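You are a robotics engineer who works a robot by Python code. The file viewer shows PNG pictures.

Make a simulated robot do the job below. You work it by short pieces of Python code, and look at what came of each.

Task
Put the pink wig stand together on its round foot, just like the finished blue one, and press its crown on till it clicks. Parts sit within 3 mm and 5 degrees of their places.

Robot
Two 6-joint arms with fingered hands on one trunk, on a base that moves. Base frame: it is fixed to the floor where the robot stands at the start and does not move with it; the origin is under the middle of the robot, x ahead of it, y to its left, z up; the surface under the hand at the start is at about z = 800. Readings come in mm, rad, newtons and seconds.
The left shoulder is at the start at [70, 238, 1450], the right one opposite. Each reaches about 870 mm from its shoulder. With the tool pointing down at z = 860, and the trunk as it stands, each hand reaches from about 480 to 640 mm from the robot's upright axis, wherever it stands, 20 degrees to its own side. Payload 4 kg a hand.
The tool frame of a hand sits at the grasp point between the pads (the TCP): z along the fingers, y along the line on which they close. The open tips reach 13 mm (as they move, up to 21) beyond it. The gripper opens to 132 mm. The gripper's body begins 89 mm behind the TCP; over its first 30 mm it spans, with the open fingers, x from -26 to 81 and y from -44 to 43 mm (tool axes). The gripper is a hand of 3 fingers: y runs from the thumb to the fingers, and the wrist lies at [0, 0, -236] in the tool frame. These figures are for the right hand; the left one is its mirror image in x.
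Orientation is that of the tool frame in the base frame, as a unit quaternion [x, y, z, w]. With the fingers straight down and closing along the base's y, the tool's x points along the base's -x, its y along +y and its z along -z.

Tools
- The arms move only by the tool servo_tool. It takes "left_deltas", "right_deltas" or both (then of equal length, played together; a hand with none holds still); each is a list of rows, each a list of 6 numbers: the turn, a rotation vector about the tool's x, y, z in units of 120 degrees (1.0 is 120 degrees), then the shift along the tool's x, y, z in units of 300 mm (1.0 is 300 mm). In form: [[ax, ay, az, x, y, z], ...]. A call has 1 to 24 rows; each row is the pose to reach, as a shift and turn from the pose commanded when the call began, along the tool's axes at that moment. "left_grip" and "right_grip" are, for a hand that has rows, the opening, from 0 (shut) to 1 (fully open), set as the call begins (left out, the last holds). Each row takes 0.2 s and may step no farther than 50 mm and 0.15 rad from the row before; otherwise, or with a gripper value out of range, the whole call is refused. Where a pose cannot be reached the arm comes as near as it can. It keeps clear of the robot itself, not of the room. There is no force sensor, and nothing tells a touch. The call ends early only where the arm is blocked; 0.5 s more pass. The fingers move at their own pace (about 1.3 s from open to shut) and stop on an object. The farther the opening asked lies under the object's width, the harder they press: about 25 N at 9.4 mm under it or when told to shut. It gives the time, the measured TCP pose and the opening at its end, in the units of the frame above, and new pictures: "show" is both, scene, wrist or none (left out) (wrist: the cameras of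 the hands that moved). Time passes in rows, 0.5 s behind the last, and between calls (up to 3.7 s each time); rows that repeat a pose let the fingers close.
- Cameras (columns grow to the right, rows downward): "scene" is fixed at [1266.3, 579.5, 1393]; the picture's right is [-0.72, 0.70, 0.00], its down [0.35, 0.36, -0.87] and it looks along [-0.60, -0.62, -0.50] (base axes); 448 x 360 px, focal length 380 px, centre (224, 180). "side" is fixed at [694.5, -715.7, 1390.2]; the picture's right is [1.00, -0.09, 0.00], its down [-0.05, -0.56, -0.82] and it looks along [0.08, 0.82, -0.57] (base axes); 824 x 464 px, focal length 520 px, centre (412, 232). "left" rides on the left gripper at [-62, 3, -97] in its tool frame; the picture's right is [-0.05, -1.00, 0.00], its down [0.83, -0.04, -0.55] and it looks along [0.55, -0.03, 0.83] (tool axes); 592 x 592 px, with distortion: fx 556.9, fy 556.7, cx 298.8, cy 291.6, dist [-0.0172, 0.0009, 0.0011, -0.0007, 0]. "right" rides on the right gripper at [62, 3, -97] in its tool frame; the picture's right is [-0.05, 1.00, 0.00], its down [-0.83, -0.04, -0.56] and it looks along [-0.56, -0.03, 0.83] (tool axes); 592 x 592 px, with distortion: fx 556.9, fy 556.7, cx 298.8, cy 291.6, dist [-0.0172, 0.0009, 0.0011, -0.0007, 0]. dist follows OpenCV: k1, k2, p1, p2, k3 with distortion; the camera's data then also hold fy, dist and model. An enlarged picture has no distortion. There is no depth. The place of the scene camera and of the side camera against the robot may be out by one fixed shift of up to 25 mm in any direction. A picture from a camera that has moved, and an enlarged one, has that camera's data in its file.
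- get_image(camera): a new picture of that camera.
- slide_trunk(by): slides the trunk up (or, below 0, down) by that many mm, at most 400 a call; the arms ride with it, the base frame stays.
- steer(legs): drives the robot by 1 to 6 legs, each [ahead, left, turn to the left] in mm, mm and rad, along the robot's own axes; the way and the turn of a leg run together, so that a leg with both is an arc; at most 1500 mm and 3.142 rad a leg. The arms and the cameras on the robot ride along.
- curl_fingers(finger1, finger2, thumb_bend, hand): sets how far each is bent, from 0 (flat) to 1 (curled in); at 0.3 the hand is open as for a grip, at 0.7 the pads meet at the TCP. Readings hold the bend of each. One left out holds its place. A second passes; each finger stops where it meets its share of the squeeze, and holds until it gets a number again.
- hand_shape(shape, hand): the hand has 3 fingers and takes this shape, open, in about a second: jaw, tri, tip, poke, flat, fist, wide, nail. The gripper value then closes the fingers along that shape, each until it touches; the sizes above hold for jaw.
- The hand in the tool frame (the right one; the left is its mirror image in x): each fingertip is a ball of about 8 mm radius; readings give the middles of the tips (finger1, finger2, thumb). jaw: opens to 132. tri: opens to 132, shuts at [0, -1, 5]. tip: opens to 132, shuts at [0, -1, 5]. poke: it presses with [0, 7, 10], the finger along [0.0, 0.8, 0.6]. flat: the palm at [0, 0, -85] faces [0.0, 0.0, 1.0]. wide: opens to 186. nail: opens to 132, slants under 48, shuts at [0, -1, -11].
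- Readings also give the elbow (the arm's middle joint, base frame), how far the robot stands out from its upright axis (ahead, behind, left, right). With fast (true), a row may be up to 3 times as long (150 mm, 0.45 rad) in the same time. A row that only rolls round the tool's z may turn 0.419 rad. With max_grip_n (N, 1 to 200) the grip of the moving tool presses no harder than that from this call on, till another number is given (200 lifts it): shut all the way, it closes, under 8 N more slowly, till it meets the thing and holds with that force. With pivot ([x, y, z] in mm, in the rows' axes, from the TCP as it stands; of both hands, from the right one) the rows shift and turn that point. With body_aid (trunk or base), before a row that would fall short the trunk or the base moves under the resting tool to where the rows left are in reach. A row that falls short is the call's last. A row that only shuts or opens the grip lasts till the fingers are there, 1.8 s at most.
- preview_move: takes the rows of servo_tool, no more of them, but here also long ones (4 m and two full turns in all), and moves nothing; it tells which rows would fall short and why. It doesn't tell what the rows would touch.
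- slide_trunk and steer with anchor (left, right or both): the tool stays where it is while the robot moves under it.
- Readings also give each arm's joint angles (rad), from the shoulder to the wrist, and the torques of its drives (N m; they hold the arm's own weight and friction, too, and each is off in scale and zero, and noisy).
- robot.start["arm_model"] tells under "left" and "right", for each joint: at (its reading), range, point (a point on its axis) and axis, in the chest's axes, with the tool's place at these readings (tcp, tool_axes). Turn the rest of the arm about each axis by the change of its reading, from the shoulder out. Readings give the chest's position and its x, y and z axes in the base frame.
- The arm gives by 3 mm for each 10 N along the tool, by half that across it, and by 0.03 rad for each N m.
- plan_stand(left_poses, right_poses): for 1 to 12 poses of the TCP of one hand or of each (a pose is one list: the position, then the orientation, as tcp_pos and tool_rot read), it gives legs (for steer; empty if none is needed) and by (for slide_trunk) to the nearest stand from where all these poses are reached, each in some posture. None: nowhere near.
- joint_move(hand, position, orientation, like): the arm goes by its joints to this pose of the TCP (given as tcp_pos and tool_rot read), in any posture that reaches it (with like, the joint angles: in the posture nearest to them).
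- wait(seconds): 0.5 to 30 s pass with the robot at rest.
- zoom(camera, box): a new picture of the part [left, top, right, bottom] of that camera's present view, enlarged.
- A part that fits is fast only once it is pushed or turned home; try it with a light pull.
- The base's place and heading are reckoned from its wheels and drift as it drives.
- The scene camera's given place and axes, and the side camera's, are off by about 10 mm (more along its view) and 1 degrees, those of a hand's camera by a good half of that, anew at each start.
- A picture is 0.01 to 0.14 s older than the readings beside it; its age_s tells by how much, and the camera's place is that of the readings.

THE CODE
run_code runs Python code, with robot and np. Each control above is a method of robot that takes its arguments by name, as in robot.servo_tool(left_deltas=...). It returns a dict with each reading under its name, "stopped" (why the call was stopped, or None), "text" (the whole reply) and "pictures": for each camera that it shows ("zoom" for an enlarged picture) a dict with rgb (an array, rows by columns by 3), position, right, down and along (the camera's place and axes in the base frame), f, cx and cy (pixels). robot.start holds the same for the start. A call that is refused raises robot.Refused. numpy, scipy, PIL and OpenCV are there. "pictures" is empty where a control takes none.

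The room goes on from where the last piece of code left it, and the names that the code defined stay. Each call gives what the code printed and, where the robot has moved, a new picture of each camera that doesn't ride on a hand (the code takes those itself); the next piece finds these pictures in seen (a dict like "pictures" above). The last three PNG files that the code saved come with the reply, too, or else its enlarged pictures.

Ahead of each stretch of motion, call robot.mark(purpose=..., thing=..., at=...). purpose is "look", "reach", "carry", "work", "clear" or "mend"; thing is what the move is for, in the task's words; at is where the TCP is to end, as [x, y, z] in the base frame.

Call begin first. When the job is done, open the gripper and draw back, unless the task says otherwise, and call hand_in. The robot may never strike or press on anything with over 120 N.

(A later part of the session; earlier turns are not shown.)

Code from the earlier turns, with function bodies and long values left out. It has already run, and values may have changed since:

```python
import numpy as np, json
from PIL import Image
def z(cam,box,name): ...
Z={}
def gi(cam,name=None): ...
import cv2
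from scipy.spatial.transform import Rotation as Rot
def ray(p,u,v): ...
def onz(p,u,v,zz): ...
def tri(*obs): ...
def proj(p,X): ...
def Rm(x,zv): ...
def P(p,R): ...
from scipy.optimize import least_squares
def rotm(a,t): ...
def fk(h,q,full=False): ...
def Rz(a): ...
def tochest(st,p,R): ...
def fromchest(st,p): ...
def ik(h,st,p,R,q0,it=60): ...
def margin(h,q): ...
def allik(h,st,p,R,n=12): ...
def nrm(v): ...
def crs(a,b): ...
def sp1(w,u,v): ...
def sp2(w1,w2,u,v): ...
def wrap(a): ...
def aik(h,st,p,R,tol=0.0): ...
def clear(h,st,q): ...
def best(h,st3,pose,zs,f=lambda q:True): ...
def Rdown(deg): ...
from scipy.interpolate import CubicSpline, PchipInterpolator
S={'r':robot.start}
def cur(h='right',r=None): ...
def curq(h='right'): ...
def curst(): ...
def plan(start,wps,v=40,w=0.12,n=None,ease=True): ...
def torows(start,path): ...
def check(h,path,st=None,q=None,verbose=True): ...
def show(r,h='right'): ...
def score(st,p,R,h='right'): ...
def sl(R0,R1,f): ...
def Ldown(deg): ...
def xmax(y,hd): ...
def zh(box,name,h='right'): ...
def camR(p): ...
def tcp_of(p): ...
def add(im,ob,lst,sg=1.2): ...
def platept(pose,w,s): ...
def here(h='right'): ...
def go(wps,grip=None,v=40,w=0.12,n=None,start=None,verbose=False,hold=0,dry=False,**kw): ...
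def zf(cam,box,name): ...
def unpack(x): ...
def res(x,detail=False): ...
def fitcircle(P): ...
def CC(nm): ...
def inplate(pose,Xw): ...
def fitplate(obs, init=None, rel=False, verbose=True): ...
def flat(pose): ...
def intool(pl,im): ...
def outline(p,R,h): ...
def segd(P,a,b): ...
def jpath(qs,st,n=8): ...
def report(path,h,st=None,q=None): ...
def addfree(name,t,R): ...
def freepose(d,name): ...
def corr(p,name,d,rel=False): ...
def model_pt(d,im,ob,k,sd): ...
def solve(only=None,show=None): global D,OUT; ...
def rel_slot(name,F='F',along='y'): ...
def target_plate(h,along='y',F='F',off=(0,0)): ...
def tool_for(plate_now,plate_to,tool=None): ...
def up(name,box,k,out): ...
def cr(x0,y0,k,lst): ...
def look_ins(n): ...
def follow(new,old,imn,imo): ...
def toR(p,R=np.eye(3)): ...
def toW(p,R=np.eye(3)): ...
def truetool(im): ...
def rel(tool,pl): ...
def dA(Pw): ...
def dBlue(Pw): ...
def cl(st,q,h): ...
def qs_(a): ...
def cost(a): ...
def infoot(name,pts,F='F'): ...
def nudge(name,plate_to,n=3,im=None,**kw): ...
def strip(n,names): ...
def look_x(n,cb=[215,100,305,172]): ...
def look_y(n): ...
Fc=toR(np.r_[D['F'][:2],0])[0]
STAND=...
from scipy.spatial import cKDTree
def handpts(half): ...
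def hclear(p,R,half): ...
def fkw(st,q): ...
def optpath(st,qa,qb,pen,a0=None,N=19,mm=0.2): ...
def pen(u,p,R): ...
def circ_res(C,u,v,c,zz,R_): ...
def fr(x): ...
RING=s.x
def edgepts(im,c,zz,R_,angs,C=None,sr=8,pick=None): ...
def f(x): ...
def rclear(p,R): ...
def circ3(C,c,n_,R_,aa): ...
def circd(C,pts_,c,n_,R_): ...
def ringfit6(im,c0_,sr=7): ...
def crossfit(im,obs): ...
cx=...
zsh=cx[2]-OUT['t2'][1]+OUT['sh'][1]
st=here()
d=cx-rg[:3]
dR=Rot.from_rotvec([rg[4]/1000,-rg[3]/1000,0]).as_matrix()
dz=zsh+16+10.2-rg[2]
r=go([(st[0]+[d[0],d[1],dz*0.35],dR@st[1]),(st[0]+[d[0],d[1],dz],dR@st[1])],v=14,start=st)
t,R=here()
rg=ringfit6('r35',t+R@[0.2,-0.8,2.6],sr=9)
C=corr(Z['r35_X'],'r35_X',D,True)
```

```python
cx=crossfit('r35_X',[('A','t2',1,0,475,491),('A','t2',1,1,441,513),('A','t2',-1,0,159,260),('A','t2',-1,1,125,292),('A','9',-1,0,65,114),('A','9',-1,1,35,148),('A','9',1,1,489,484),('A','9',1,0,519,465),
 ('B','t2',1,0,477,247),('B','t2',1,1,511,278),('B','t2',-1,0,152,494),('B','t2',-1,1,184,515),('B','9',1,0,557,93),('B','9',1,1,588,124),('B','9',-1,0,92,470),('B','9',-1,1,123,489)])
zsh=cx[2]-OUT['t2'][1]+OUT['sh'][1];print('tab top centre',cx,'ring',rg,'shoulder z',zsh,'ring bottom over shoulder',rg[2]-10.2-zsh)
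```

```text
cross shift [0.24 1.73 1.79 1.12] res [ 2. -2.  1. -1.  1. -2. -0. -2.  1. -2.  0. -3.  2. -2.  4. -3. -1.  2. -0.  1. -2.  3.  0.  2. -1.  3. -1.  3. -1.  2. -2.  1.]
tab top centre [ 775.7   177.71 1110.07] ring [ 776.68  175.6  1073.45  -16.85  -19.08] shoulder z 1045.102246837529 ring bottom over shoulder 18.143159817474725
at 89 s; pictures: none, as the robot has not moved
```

```python
st=here();d=cx-rg[:3];dR=Rot.from_rotvec([0.8*rg[4]/1000,-0.8*rg[3]/1000,0]).as_matrix()
path=[(st[0]+[d[0]*f,d[1]*f,dz],Rot.from_rotvec(f*Rot.from_matrix(dR).as_rotvec()).as_matrix()@st[1]) for f,dz in ((0.7,-1),(1,-3.5),(1,-7.5),(1,-12),(1,-16),(1,-18.3))]
print(robot.preview_move(right_deltas=torows(st,path))['text'].split('\n')[0])
r=robot.servo_tool(right_deltas=torows(st,path));S['r']=r;S['cmd']=path[-1];show(r);print(here()[0]-path[-1][0],r['right_fingertips'],r['right_joint torques'])
Z['r36']=gi('right','r36');zf('side',[340,45,478,135],'s_f36');zf('scene',[215,135,315,215],'c_f36');t,R=here();rg=ringfit6('r36',t+R@[0.2,-0.8,2.6],sr=9)
```

```text
every row is in reach
t 90.5 stopped None right [ 775.   178.1 1056.1] [-0.414, 0.91, -0.003, -0.008] gap 130.5 q [ 0.86  0.47  0.    0.64  0.3  -1.57 -1.88] base [5.5, 18.8, 0.915] chest [12.8, 17.5, 1490.4]
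[-0.04 -1.59 -0.9 ] [[12.4, 73.2, 5.1], [-11.9, 71.9, 5.1], [0.1, -76.7, 2.7]] [17.34, 5.44, -0.36, 5.85, 0.04, -0.08, -0.12]
51 108 ring [ 775.61  176.07 1054.39    0.13   -1.4 ] med 0.33 in tool [-0.02 -1.03  2.67]
at 90 s; pictures: scene, side, r36.png, s_f36.png, c_f36.png
```

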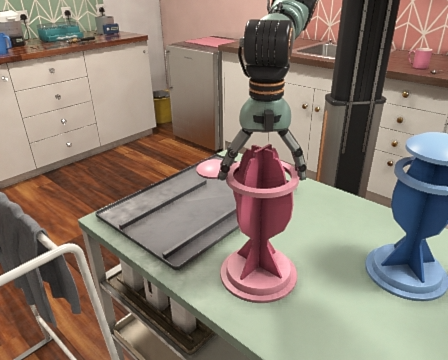

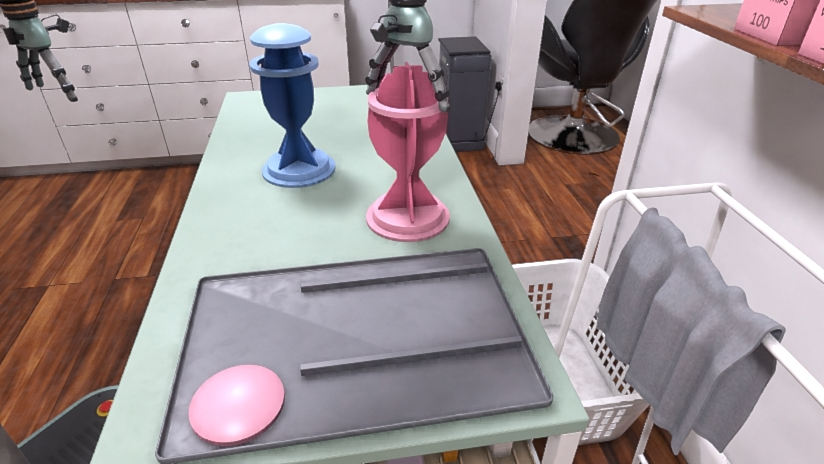

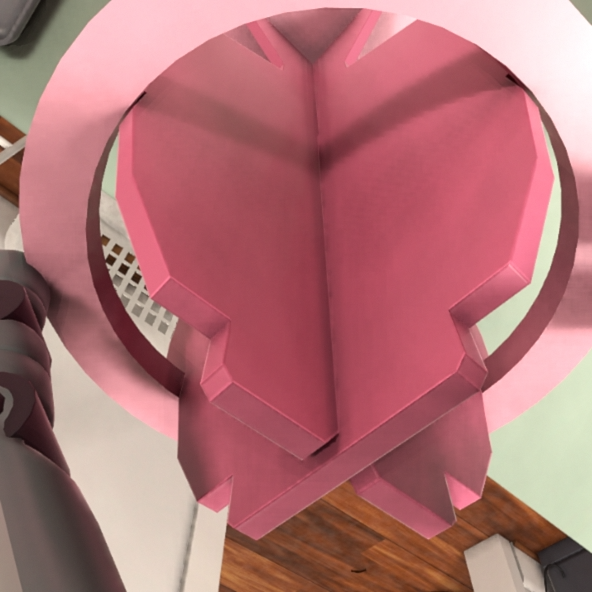

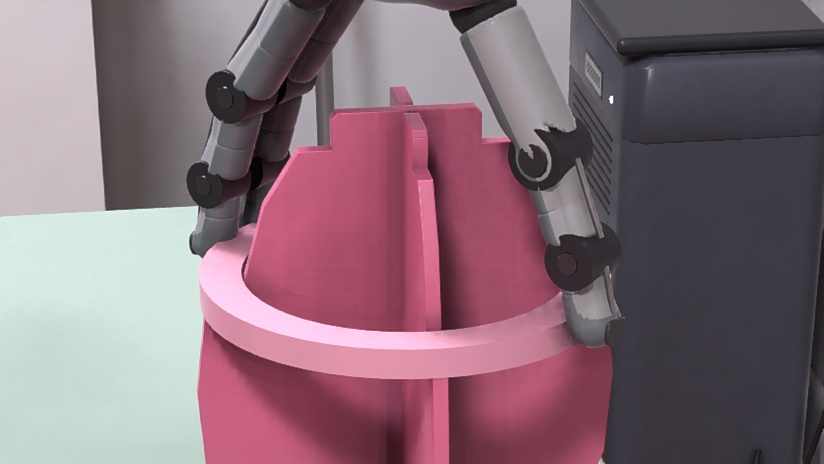

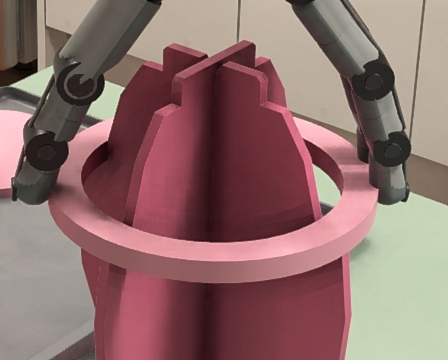

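```python
CO=[('s_f29c','o',[(178,268),(621,178),(335,404)]),('s_f29c','b',[(335,422)]),('r0','o',[(215,170),(424,165),(320,69)]),('c_f31','o',[(8,97),(95,132)]),('c_f31','b',[(95,142)])]
def fr(x): return np.array([circ_res(CC(im),u,v,x[:2],x[2]-(x[4] if k=='b' else 0),x[3]) for im,k,pts_ in CO for u,v in pts_]+[(x[2]-x[4]-805.5)/0.7])
s=least_squares(fr,[510,-250,813.5,60,8],loss='soft_l1');CR=s.x;print(CR,s.fun.round(1))
C=CC('s_f29c')
for nm,(u,v) in dict(rimS1=(340,437),rimS2=(700,381),rimW1=(135,0),rimW2=(45,400),rail=(696,68)).items():
    Xp=onz(C,u,v,815 if nm!='rail' else 819);print(nm,Xp,Xp[:2]-CR[:2])
STAND2=np.vstack([STAND,[Fc+[r_*np.cos(a),r_*np.sin(a),zz] for r_,zz in((70,1054),(70,1045),(56,1054)) for a in np.arange(0,6.28,0.08)]]);KD=cKDTree(STAND2)
def handpts(half):
    z0=4.5 if half<76 else 4.5-(half-76)*0.6;k=np.interp(half,[46,76,86],[16,-1,-5]);k2=np.interp(half,[46,76,86],[18,-14,-20])
    P_=[[x,half,z0] for x in(12,-12)]+[[0,-half,z0]]+[[x,half+k,z0-24] for x in(12,-12)]+[[0,-half-k+5,z0-24]]+[[x,half+k2,z0-50] for x in(12,-12)]+[[0,-half-k2,z0-48]]+[[0,0,-125],[68,0,-105],[0,0,-180],[0,0,-236]]
    return np.array(P_,float),np.array([8,8,8,10,10,10,11,11,12,42,22,40,58])
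c0=S['cmd'];Rc=toR([0,0,0],Rdown(230))[1];pc=toR([CR[0],CR[1],846])[0]
w1=(c0[0]+[0,0,1],c0[1]);w2=(c0[0]+[0,0,45],Rc)
wps=[(np.array(p,float),Rc) for p in ([730,122,1118],[670,45,1085],[600,-70,985],[540,-190,885],pc)]
path=plan(w2,wps,v=40);check('right',path);print([np.round(hclear(p,R,80))[0] for p,R in path])
```

```text
[ 511.29 -248.88  814.4    59.72    8.28] [-0.2  0.5  0.4  0.2 -0.8  0.4  0.1 -1.7 -1.8 -3.1  0.9]
rimS1 [ 507.35 -318.4   815.  ] [ -3.93 -69.52]
rimS2 [ 598.18 -311.18  815.  ] [ 86.89 -62.3 ]
rimW1 [ 416.28 -162.76  815.  ] [-95.01  86.12]
rimW2 [ 428.88 -300.15  815.  ] [-82.41 -51.27]
rail [ 589.97 -209.51  819.  ] [78.69 39.37]
   0 [ 763.  164. 1110.] [ 0.76  0.54  0.94  0.39 -1.76 -1.84] m0.24 jump0.31 clr225
   1 [ 739.  133. 1117.] [ 0.58  0.63  1.2   0.54 -1.85 -1.75] m0.16 jump0.26 clr235
   2 [ 714.  102. 1115.] [ 0.41  0.74  1.39  0.7  -1.85 -1.65] m0.16 jump0.19 clr247
   3 [ 690.   72. 1101.] [ 0.23  0.85  1.53  0.85 -1.78 -1.55] m0.23 jump0.18 clr259
   4 [ 668.   43. 1084.] [ 0.03  0.98  1.64  0.98 -1.64 -1.47] m0.36 jump0.19 clr274
   5 [ 649.   14. 1063.] [-0.18  1.12  1.71  1.1  -1.46 -1.4 ] m0.55 jump0.21 clr288
   6 [ 633.  -13. 1039.] [-0.38  1.24  1.75  1.18 -1.26 -1.35] m0.75 jump0.20 clr263
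   7 [ 617.  -40. 1013.] [-0.56  1.33  1.76  1.23 -1.06 -1.32] m0.59 jump0.19 clr237
   8 [602. -67. 987.] [-0.73  1.4   1.76  1.24 -0.89 -1.29] m0.42 jump0.17 clr212
   9 [586. -95. 963.] [-0.84  1.39  1.74  1.22 -0.78 -1.29] m0.31 jump0.11 clr188
   10 [ 572. -124.  938.] [-0.88  1.31  1.7   1.17 -0.74 -1.34] m0.28 jump0.08 clr163
   11 [ 558. -152.  914.] [-0.89  1.21  1.65  1.13 -0.71 -1.41] m0.26 jump0.10 clr138
   12 [ 544. -182.  891.] [-0.9   1.12  1.59  1.11 -0.68 -1.5 ] m0.25 jump0.09 clr115
   13 [ 529. -213.  869.] [-0.91  1.04  1.51  1.11 -0.64 -1.61] m0.25 jump0.11 clr94
   14 [ 517. -238.  854.] [-0.91  0.98  1.44  1.13 -0.6  -1.72] m0.24 jump0.10 clr78
   15 [ 511. -251.  846.] [-0.91  0.95  1.4   1.15 -0.58 -1.77] m0.24 jump0.06 clr71
[np.float64(47.0), np.float64(52.0), np.float64(66.0), np.float64(80.0), np.float64(102.0), np.float64(128.0), np.float64(153.0), np.float64(173.0), np.float64(194.0), np.float64(221.0), np.float64(250.0), np.float64(280.0), np.float64(306.0), np.float64(336.0), np.float64(362.0), np.float64(375.0)]
at 90 s; pictures: none, as the robot has not moved
```

```python
Rc=toR([0,0,0],Rdown(237))[1];pc=toR([CR[0],CR[1],842])[0];w2=(c0[0]+[0,0,45],toR([0,0,0],Rdown(229))[1])
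wps=[(np.array(p,float),sl(w2[1],Rc,f)) for p,f in (([735,125,1112],0),([682,50,1070],0.2),([615,-65,960],0.5),([545,-185,872],0.8),(pc,1))]
pth=plan(w2,wps,v=40);print(check('right',pth,verbose=False),max(score(curst(),p,R)[1][1] for p,R in pth),min(hclear(p,R,72)[0] for p,R in pth))
robot.mark(purpose='clear',thing='pink ring',at=[775,177,1101])
path=[w1,w1]+plan(w1,[w2],n=3)
r=robot.servo_tool(right_deltas=torows(c0,path),right_grip=0.84);S['r']=r;S['cmd']=w2;show(r);Z['r37']=gi('right','r37')
robot.mark(purpose='reach',thing='pink crown',at=[511,-250,817])
r=go(wps,v=40,grip=0.74)
if r: print(r['right_fingertips']);Z['r38']=gi('right','r38');zf('side',[160,335,328,464],'s_f38');zf('side',[340,45,478,135],'s_f38top')
```

```text
(np.float64(0.17442436088375057), array([-0.89,  0.93,  1.39,  1.15, -0.59, -1.91])) 1.1134668831546133 37.85766677208087
t 93.0 stopped None right [ 773.4  180.4 1101. ] [-0.414, 0.91, 0.0, 0.0] gap 156.4 q [ 0.83  0.5   0.    0.83  0.33 -1.71 -1.84] base [5.5, 18.8, 0.915] chest [12.9, 17.3, 1490.3]
16 rows; margin 0.17; every row is in reach
t 97.3 stopped None right [ 507.1 -249.4  841.9] [-0.475, 0.88, 0.003, -0.001] gap 133.9 q [-0.91  0.94  0.    1.43  1.12 -0.58 -1.86] base [5.5, 18.8, 0.915] chest [12.3, 14.7, 1490.6]
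cam tcp [ 507.3  -248.97  843.2 ] err [-3.75  2.04  1.2 ] rot err mrad [ 4.88  3.94 -0.83]
[[12.3, 77.1, 3.2], [-11.7, 76.4, 3.7], [0.2, -77.7, 3.0]]
at 97 s; pictures: scene, side, r38.png, s_f38.png, s_f38top.png
```

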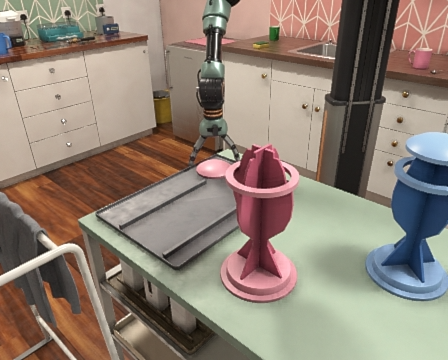

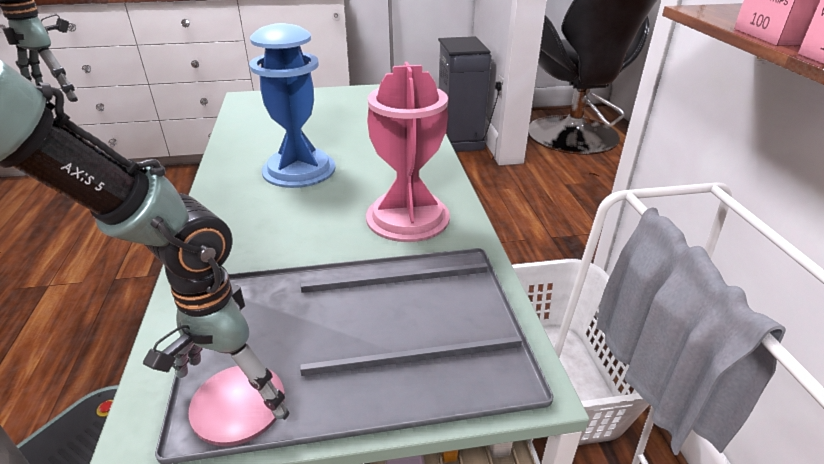

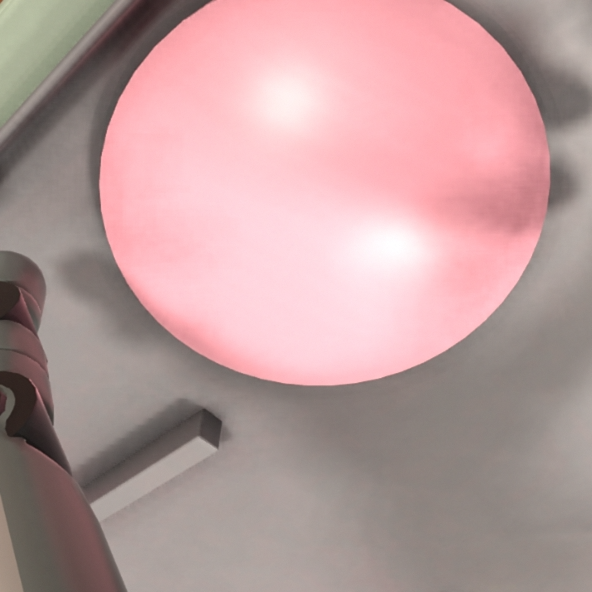

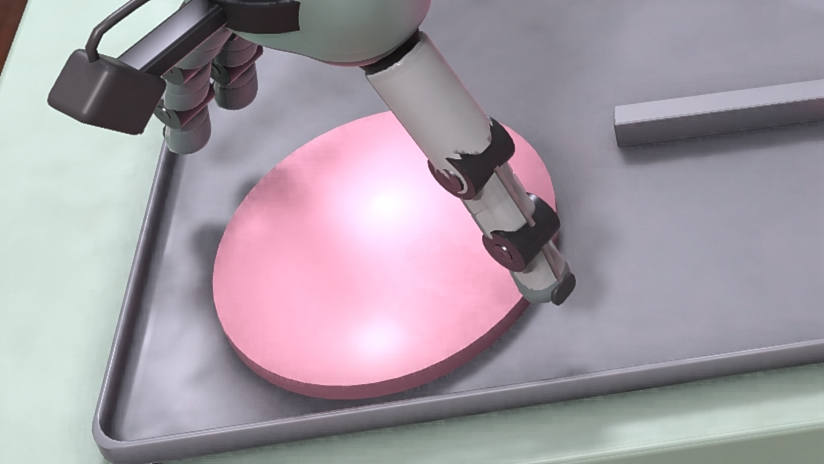

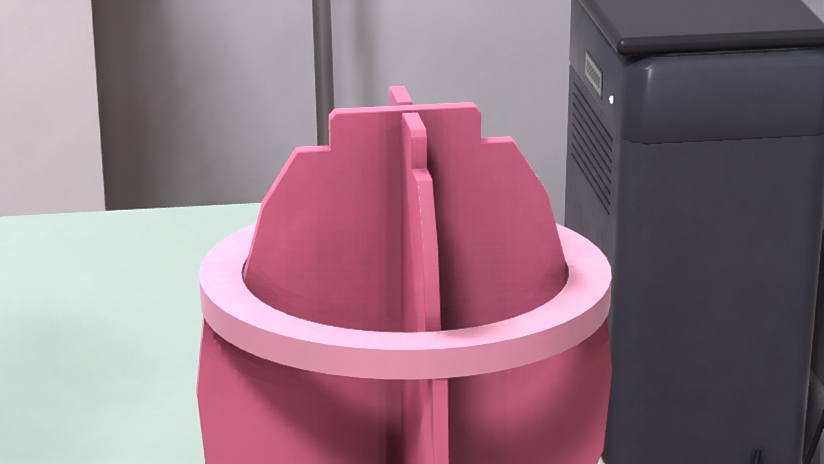

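```python
def crownfit(im,c0_,sr=14,six=False):
    C=corr(Z[im],im,D,True);po=edgepts(im,c0_,c0_[2],CR[3],np.arange(0,6.28,0.05),C,sr)
    nv=lambda x:nrm(np.array([x[3]/1000,x[4]/1000,1])) if six else np.array([0,0,1.])
    s=least_squares(lambda x:circd(C,po,x[:3],nv(x),CR[3]),np.r_[c0_,0,0] if six else c0_,loss='cauchy');t,R=tcp_of(Z[im])
    print(len(po),'crown',s.x,'med',np.median(np.abs(s.fun)).round(2),'in tool',R.T@(s.x[:3]-t));return s.x
cr_=crownfit('r38',toR([CR[0],CR[1],813])[0]);cr_=crownfit('r38',cr_,6)
r=go([(np.array([cr_[0],cr_[1],cr_[2]+5.3]),Rc)],n=4)
if r: Z['r39']=gi('right','r39');crownfit('r39',cr_);zf('side',[160,335,328,464],'s_f39');zf('scene',[180,140,255,200],'c_f39');print(r['right_joint torques'])
```

```text
105 crown [ 508.85 -249.36  813.71] med 0.18 in tool [-0.47 -1.69 29.49]
107 crown [ 508.85 -249.35  813.71] med 0.22 in tool [-0.47 -1.68 29.49]
4 rows; margin 0.27; every row is in reach
t 98.5 stopped None right [ 510.4 -249.3  816.7] [-0.475, 0.88, 0.0, 0.001] gap 133.9 q [-0.79  0.83  0.    1.31  1.08 -0.63 -1.97] base [5.5, 18.8, 0.915] chest [12.3, 14.7, 1490.6]
cam tcp [ 509.39 -250.41  817.48] err [ 0.54 -1.06 -1.53] rot err mrad [-1.64 -1.61 -3.93]
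92 crown [ 508.68 -250.8   813.4 ] med 0.25 in tool [0.72 0.38 4.07]
[-2.39, 8.83, -0.31, 1.94, -0.08, -0.19, -0.07]
at 99 s; pictures: scene, side, r39.png, s_f39.png, c_f39.png
```

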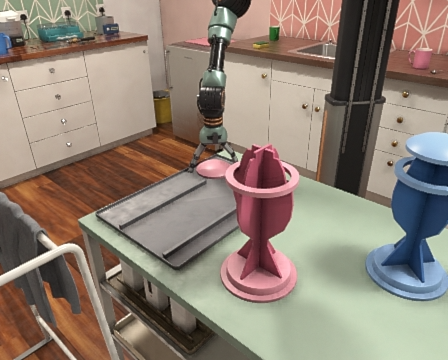

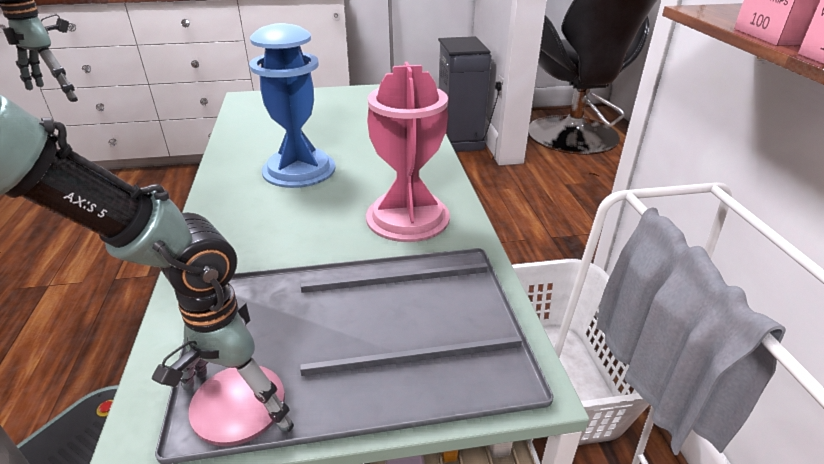

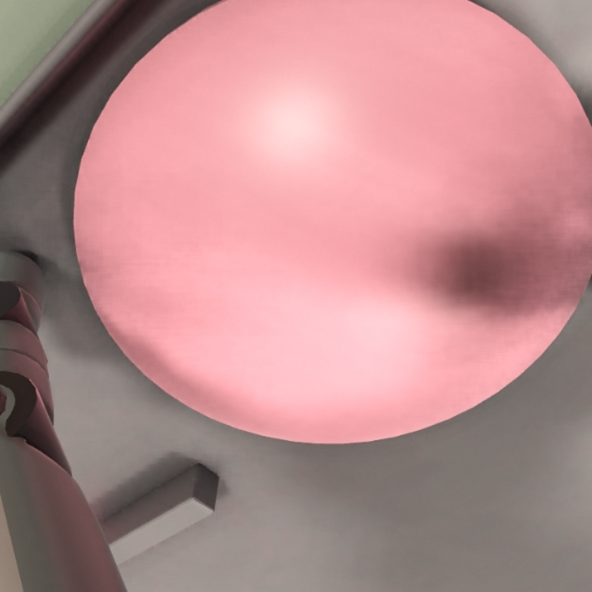

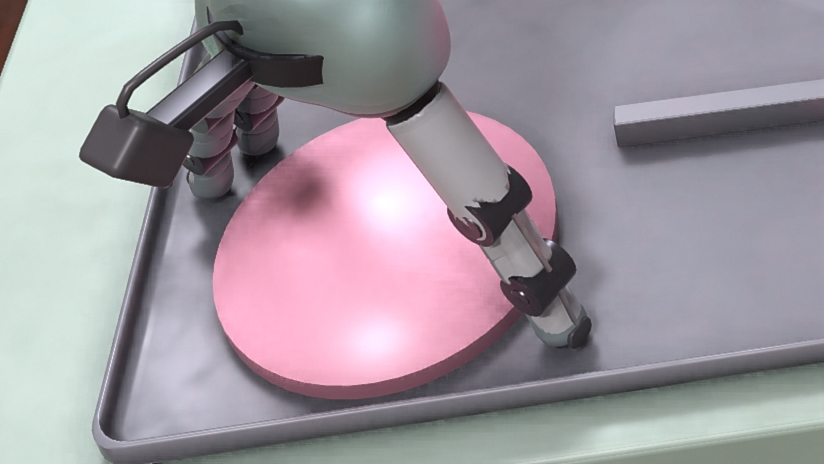

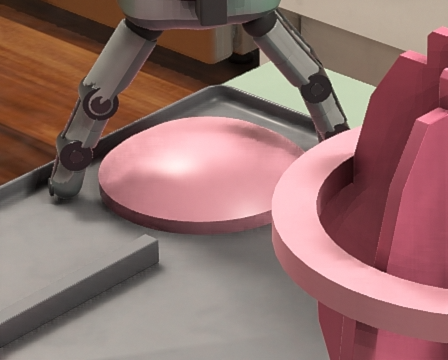

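```python
r=robot.servo_tool(right_deltas=[[0,0,0,0,0,0.3/300]]*4,right_grip=0.0,max_grip_n=25);S['r']=r;show(r);print(r['right_fingertips'],r['right_bend'],r['right_joint torques'])
Z['r40']=gi('right','r40');crownfit('r40',cr_)
robot.mark(purpose='carry',thing='pink crown',at=[775,177,1120])
st=here();r=go([(st[0]+[3,6,24],st[1])],n=4,start=st)
if r: print(r['right_fingertips']);Z['r41']=gi('right','r41');t,R=here();crownfit('r41',t+R@[0,0,4.5],six=True);zf('side',[160,325,328,454],'s_f41');zf('scene',[180,135,255,195],'c_f41')
```

```text
t 100.0 stopped None right [ 512.  -251.2  817.3] [-0.476, 0.879, 0.0, 0.001] gap 109.5 q [-0.79  0.83  0.    1.31  1.09 -0.63 -1.98] base [5.5, 18.8, 0.915] chest [10.2, 14.0, 1489.2]
[[12.3, 61.2, 5.0], [-11.5, 62.2, 4.5], [-0.7, -65.8, 4.8]] [0.38, 0.37, 0.36] [-3.27, 8.62, -0.24, 1.67, -0.17, 0.03, -0.1]
57 crown [ 510.87 -252.87  812.34] med 0.26 in tool [ 1.27 -1.24  4.72]
4 rows; margin 0.28; every row is in reach
t 101.2 stopped None right [ 513.7 -243.7  840.5] [-0.475, 0.88, 0.0, 0.001] gap 106.4 q [-0.87  0.92  0.    1.42  1.09 -0.61 -1.85] base [5.5, 18.8, 0.915] chest [11.6, 14.8, 1490.4]
cam tcp [ 514.5  -244.08  840.12] err [ 0.96  1.04 -0.93] rot err mrad [ 0.24 -1.55 -2.23]
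[[12.3, 61.2, 5.0], [-12.3, 61.0, 5.9], [-0.5, -64.0, 4.8]]
92 crown [ 514.83 -245.93  835.32   -2.94   -3.68] med 0.21 in tool [ 1.36 -1.29  4.8 ]
at 101 s; pictures: scene, side, r41.png, s_f41.png, c_f41.png
```

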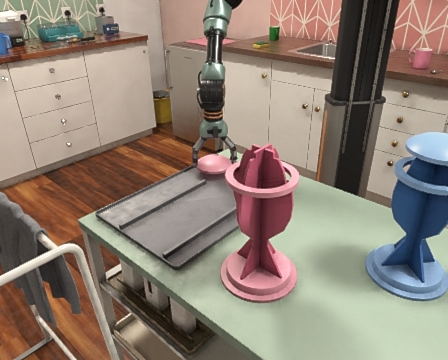

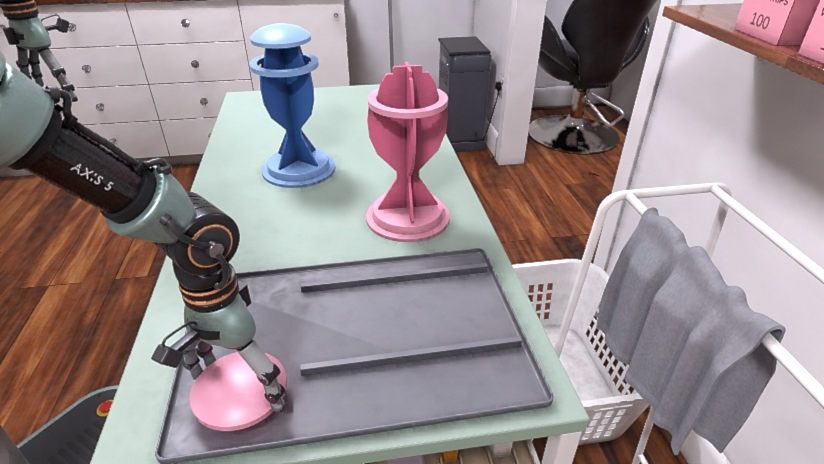

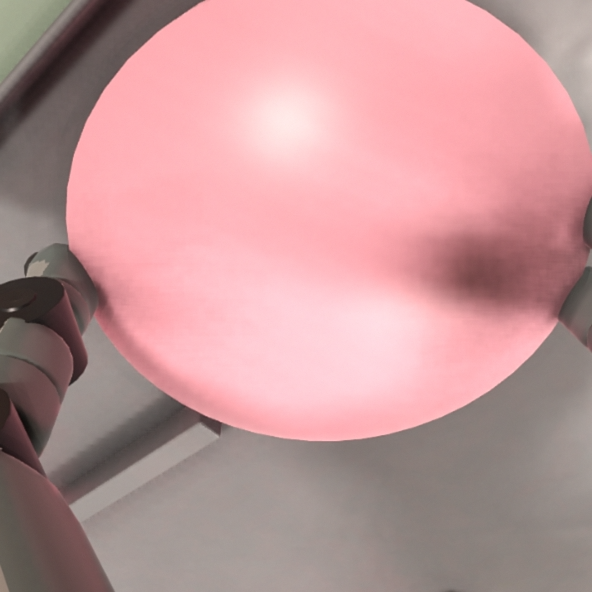

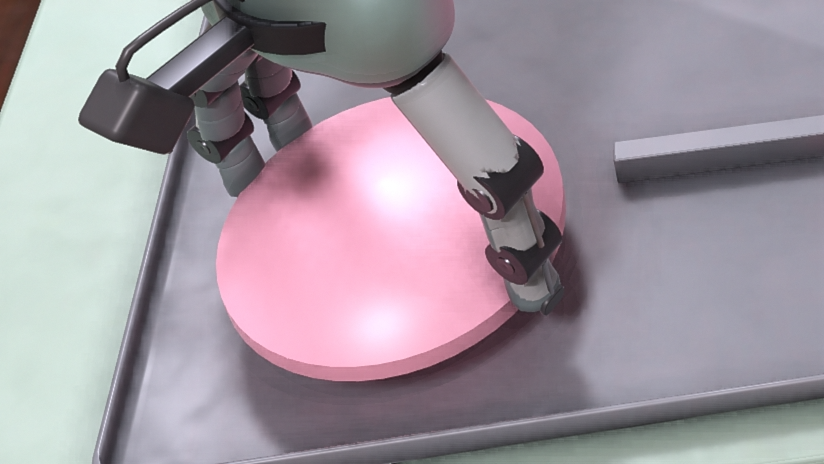

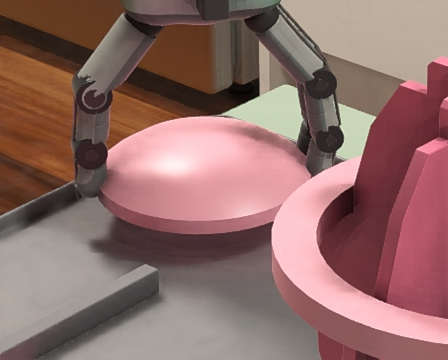

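```python
RP=np.array([[60*np.cos(a),60*np.sin(a),13] for a in np.arange(0,6.28,0.2)]+[[0,0,13]]+[[30*np.cos(a),30*np.sin(a),13] for a in np.arange(0,6.28,0.4)])
off=Rc@np.array([1.36,-1.29,0]);top=np.array([775.3-off[0],177.0-off[1],1134.5])
wps=[(np.array(p,float),Rc) for p in ([555,-170,885],[612,-68,965],[655,18,1062],[695,85,1127],[738,135,1143],top)]
path=plan(here(),wps,v=33);print(len(path),check('right',path,verbose=False),max(score(curst(),p,R)[1][1] for p,R in path));print([(round(rclear(p,R)),round(hclear(p,R,63)[0])) for p,R in path])
r=go(wps,v=33)
if r: print(r['right_fingertips']);Z['r42']=gi('right','r42');t,R=here();crownfit('r42',t+R@[1.3,-1.3,4.8],sr=8,six=True);zf('side',[340,30,478,108],'s_f42');zf('scene',[220,115,310,187],'c_f42')
```

```text
20 (np.float64(0.09219936200598444), array([ 0.87,  0.52,  0.84,  0.33, -1.77, -1.99])) 1.1628583069747602
[(336, 353), (309, 326), (284, 300), (261, 276), (241, 254), (224, 230), (208, 204), (180, 182), (153, 164), (124, 152), (96, 146), (71, 126), (51, 108), (45, 94), (49, 85), (30, 73), (25, 57), (24, 47), (20, 46), (17, 42)]
20 rows; margin 0.09; every row is in reach
t 106.4 stopped None right [ 774.2  178.4 1134.3] [-0.475, 0.88, 0.0, 0.001] gap 106.0 q [ 0.84  0.52  0.    0.9   0.34 -1.8  -1.97] base [5.5, 18.8, 0.915] chest [12.1, 16.2, 1488.3]
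cam tcp [ 773.9   177.99 1135.69] err [-1.07 -0.86  1.19] rot err mrad [-3.58 -1.83 -1.66]
[[12.3, 61.2, 5.0], [-12.3, 61.0, 5.9], [-0.5, -64.0, 4.8]]
90 crown [ 774.46  176.13 1130.68   -4.58   -3.83] med 0.17 in tool [ 1.24 -1.47  5.01]
at 106 s; pictures: scene, side, r42.png, s_f42.png, c_f42.png
```

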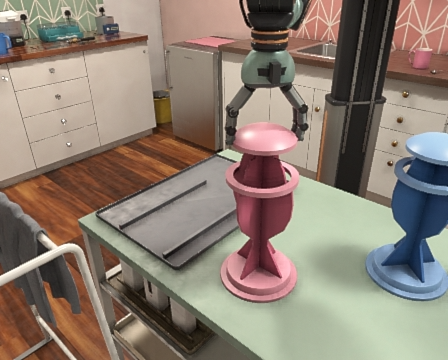

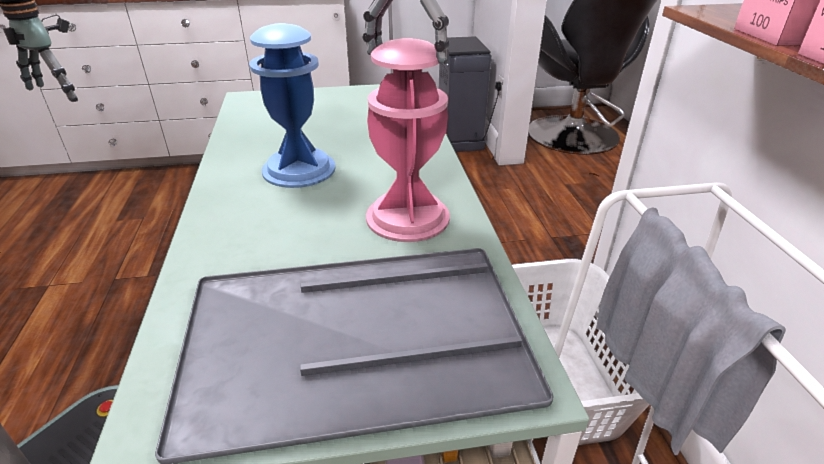

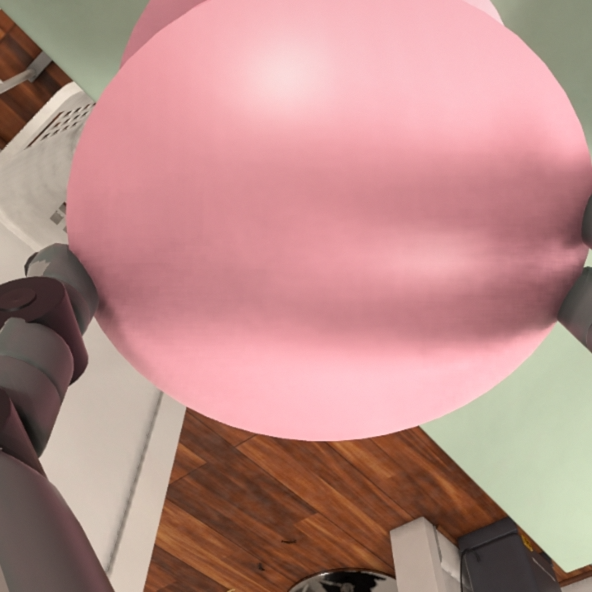

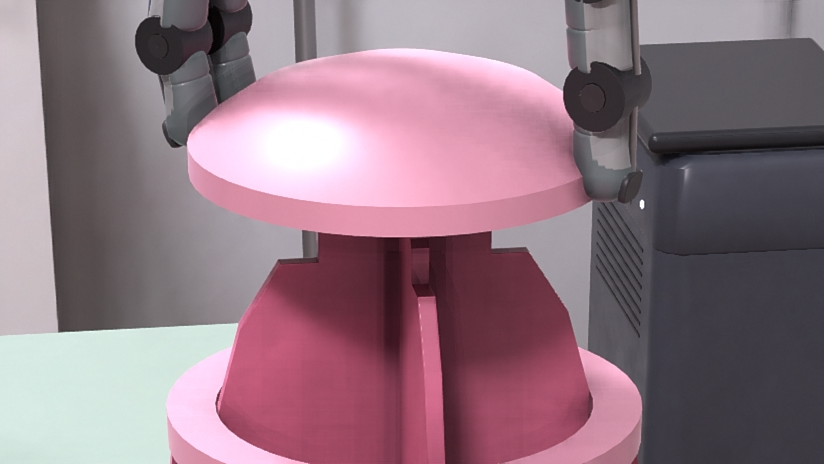

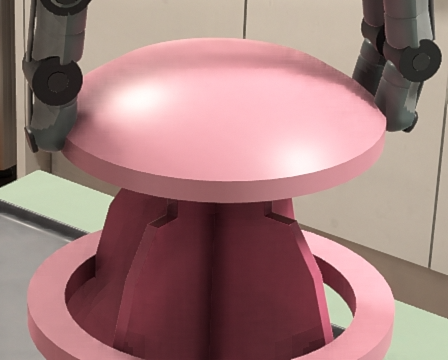

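```python
def near_angs(im,c,half=1.45,step=0.04):
    o=np.array(Z[im]['position']);a=np.arctan2(o[1]-c[1],o[0]-c[0]);return a+np.arange(-half,half,step)
def fixedfit(ims,c,R_,h,sr=6,tilt=True,name='',far=False):
    # c = centre of the TOP edge circle of a wall of height h; fits the near half of top and bottom edges
    c=np.array(c,float);x=np.r_[c,0,0]
    for it,s_ in enumerate((sr,3)):
        E=[]
        for im in ims:
            C=CC(im);an=near_angs(im,x)
            E.append((C,edgepts(im,x,x[2],R_,np.arange(0,6.28,0.04) if far else an,C,s_),edgepts(im,x,x[2]-h,R_,an,C,s_)))
        nv=lambda x:nrm(np.array([x[3]/1000,x[4]/1000,1]))
        def f(x): return np.concatenate([np.r_[circd(C,pt,x[:3],nv(x),R_) if pt else [],circd(C,pb,x[:3]-h*nv(x),nv(x),R_) if pb else []] for C,pt,pb in E]+[x[3:]/(30 if tilt else 0.1)])
        s=least_squares(f,x,loss='cauchy',f_scale=0.6);x=s.x
    print(name,x,'n',len(s.fun),'med',np.median(np.abs(s.fun)).round(2));return x
def overlay(im,circles,out):
    I=np.asarray(Z[im]['rgb']).astype(np.uint8).copy();I=cv2.resize(I,None,fx=2,fy=2,interpolation=cv2.INTER_CUBIC)
    for x,R_,dz in circles:
        n_=nrm(np.array([x[3]/1000,x[4]/1000,1]))
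        for p in circ3(CC(im),x[:3]+dz*n_,n_,R_,np.arange(0,6.28,0.06)): cv2.circle(I,tuple(np.round(p*2+0.5).astype(int)),1,(0,255,0),-1)
    Image.fromarray(I).save(out+'.png')
zf('side',[340,45,478,135],'s_f42r');zf('scene',[215,135,315,215],'c_f42r')
kc=fixedfit(['s_f42','c_f42'],toW([774.5,176.5,1130])[0],CR[3],8.1,sr=8,name='crown')
kr=fixedfit(['s_f42r','c_f42r'],[774.3,179,1053.7],RING[3],10.1,sr=6,name='ring',far=True)
overlay('s_f42',[(kc,CR[3],0),(kc,CR[3],-8.1),(kr,RING[3],0)],'u1');overlay('c_f42',[(kc,CR[3],0),(kc,CR[3],-8.1),(kr,RING[3],0)],'u2')
for im in ('s_f42','c_f42'):
  for nm,pl in (('A',target_plate(-18,'y')),('B',target_plate(-18,'x'))):
    for k in ('t0','9'): print(im,nm,k,[(sd,b,proj(CC(im),pl[0]+pl[1]@[sd*OUT[k][0],OUT[k][1],5*b]).round(1).tolist()) for sd in(1,-1) for b in (0,1)])
```

```text
crown [ 773.8   178.16 1128.9    -0.11    1.66] n 262 med 0.33
ring [ 774.36  177.91 1053.58    1.32    2.65] n 373 med 0.32
s_f42 A t0 [(1, 0, [381.3, 227.3]), (1, 1, [398.2, 226.4]), (-1, 0, [407.3, 283.7]), (-1, 1, [424.9, 282.8])]
s_f42 A 9 [(1, 0, [376.0, 216.2]), (1, 1, [392.7, 215.4]), (-1, 0, [413.2, 297.1]), (-1, 1, [431.1, 296.1])]
s_f42 B t0 [(1, 0, [316.8, 261.6]), (1, 1, [314.5, 255.9]), (-1, 0, [490.5, 252.9]), (-1, 1, [487.5, 247.3])]
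s_f42 B 9 [(1, 0, [278.9, 263.9]), (1, 1, [276.8, 258.3]), (-1, 0, [527.7, 251.5]), (-1, 1, [524.5, 245.9])]
c_f42 A t0 [(1, 0, [275.5, 210.7]), (1, 1, [267.4, 215.2]), (-1, 0, [167.6, 173.2]), (-1, 1, [159.3, 177.3])]
c_f42 A 9 [(1, 0, [300.0, 219.6]), (1, 1, [292.0, 224.2]), (-1, 0, [145.4, 165.8]), (-1, 1, [137.1, 169.9])]
c_f42 B t0 [(1, 0, [251.1, 170.7]), (1, 1, [261.8, 174.3]), (-1, 0, [168.9, 214.0]), (-1, 1, [179.7, 217.9])]
c_f42 B 9 [(1, 0, [267.9, 162.1]), (1, 1, [278.6, 165.6]), (-1, 0, [150.1, 224.2]), (-1, 1, [160.9, 228.3])]
at 106 s; pictures: c_f42r.png, u1.png, u2.png
```

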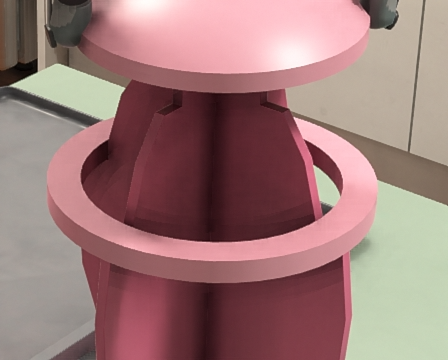

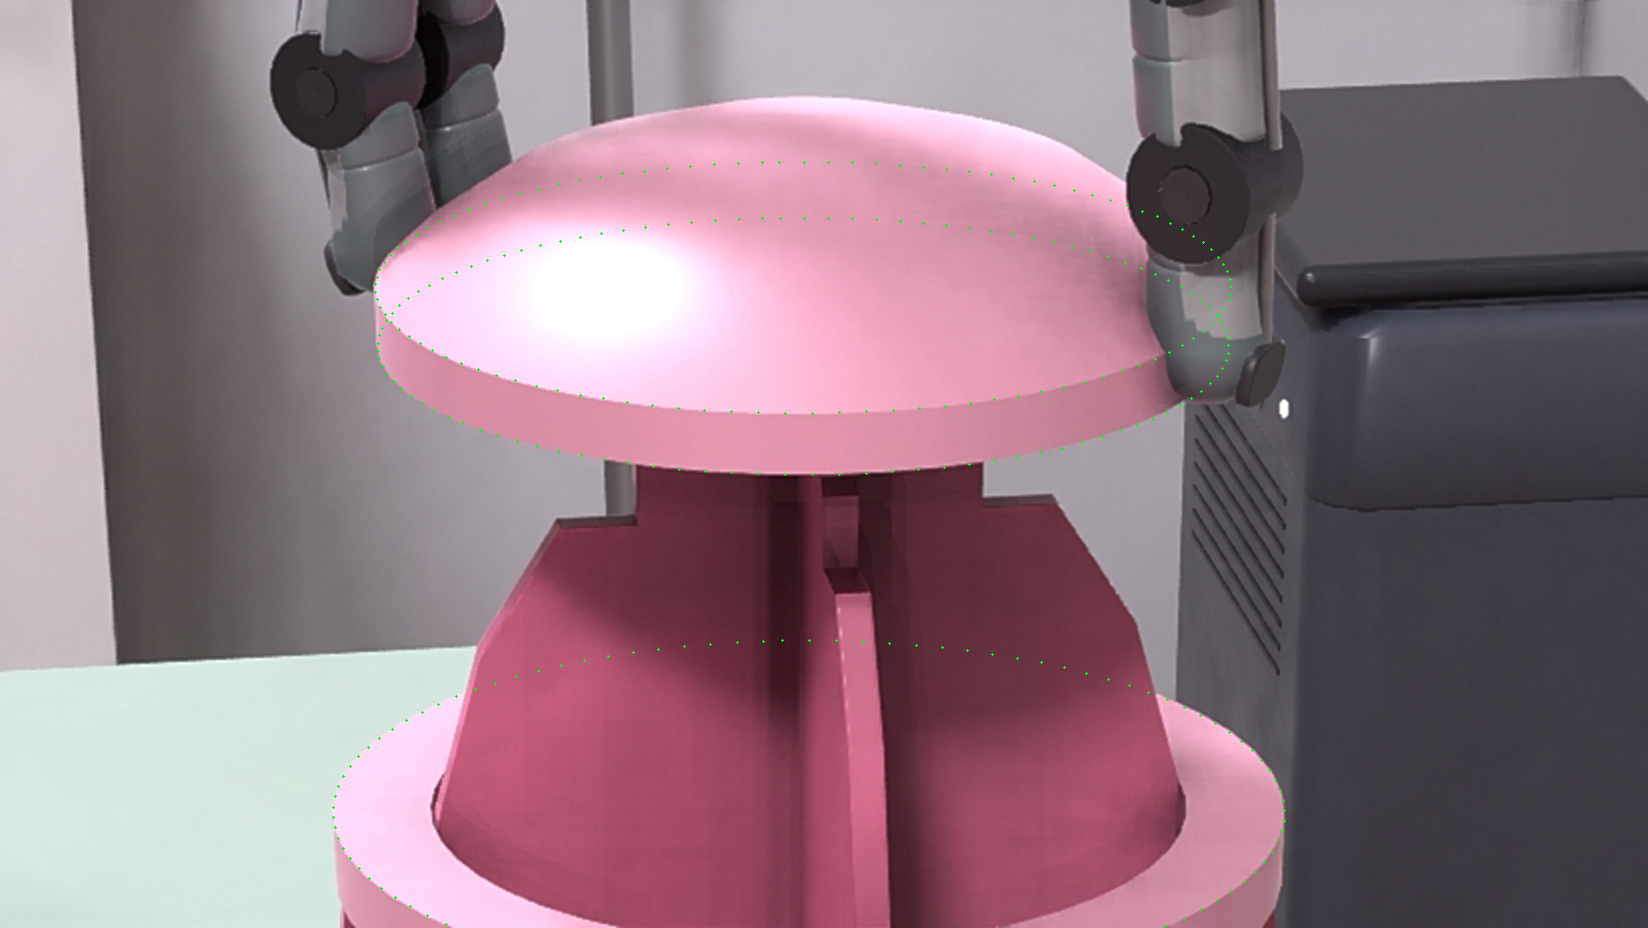

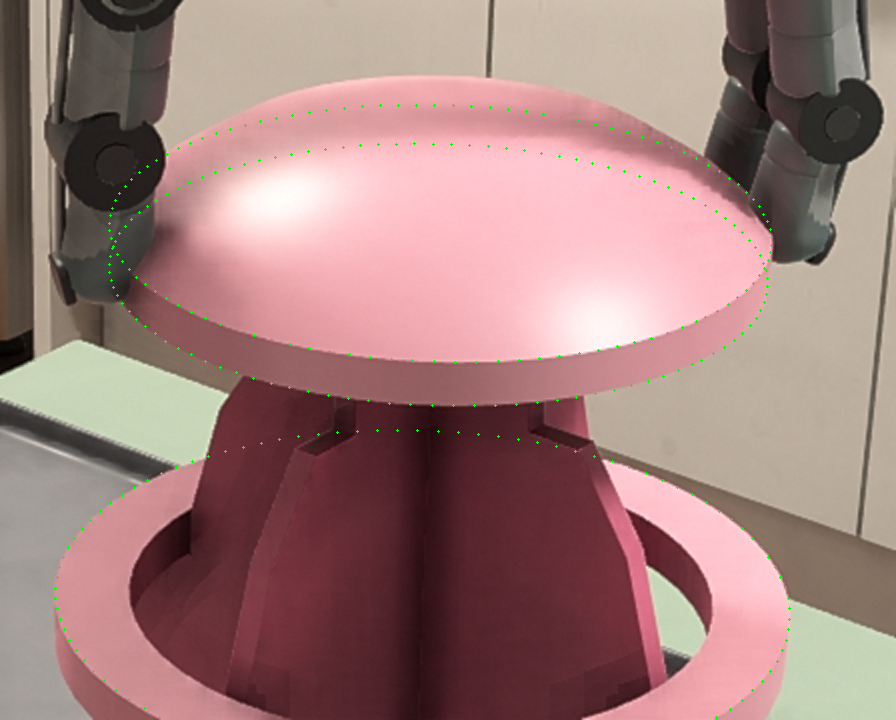

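```python
robot.mark(purpose='work',thing='press the pink crown on',at=[775,178,1108])
st=here();path=[(st[0]+[0.6*f,0.2*f,dz],st[1]) for f,dz in ((0.7,-3),(1,-8),(1,-12),(1,-15),(1,-17.5))]
print(S['r']['right_joint torques'])
r=robot.servo_tool(right_deltas=torows(st,path));S['r']=r;S['cmd']=path[-1];show(r);print(here()[0]-path[-1][0],r['right_fingertips'],r['right_joint torques'])
def look_c(n,zg):
    global kc,kr
    Z['r%d'%n]=gi('right','r%d'%n);t,R=here();crownfit('r%d'%n,t+R@[1.3,-1.3,4.8],sr=12,six=True)
    zf('side',[340,40,478,118],'s_f%d'%n);zf('scene',[217,125,317,205],'c_f%d'%n);ims=['s_f%d'%n,'c_f%d'%n]
    kc=fixedfit(ims,[kc[0],kc[1],zg],CR[3],8.1,sr=9,name='crown');kr=fixedfit(ims,kr[:3],RING[3],10.1,sr=8,name='ring',far=True);print('crown rim top over ring top %.2f'%(kc[2]-kr[2]))
    overlay(ims[0],[(kc,CR[3],0),(kc,CR[3],-8.1),(kr,RING[3],0)],'u1');overlay(ims[1],[(kc,CR[3],0),(kc,CR[3],-8.1),(kr,RING[3],0)],'u2');strip('u3',['r%d'%n])
look_c(43,1113)
```

```text
[17.92, 7.15, -0.43, 6.7, 0.11, -0.19, -0.09]
t 108.2 stopped None right [ 773.7  179.6 1115.6] [-0.475, 0.88, 0.0, 0.001] gap 106.0 q [ 0.83  0.51  0.    0.87  0.34 -1.75 -1.97] base [5.5, 18.8, 0.915] chest [12.2, 16.3, 1488.3]
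[-1.87  0.55 -2.74] [[11.7, 59.1, 5.6], [-12.3, 61.0, 5.9], [-0.5, -64.0, 4.8]] [17.59, 6.95, -0.25, 6.88, 0.16, -0.3, -0.07]
91 crown [ 773.25  176.92 1110.4    -4.39   -4.43] med 0.28 in tool [ 1.16 -1.51  5.06]
crown [ 773.48  178.48 1110.24   -1.33   -0.27] n 265 med 0.25
ring [ 773.91  178.22 1053.64   -0.2     3.01] n 355 med 0.36
crown rim top over ring top 56.60
at 108 s; pictures: scene, side, u1.png, u2.png, u3.png
```

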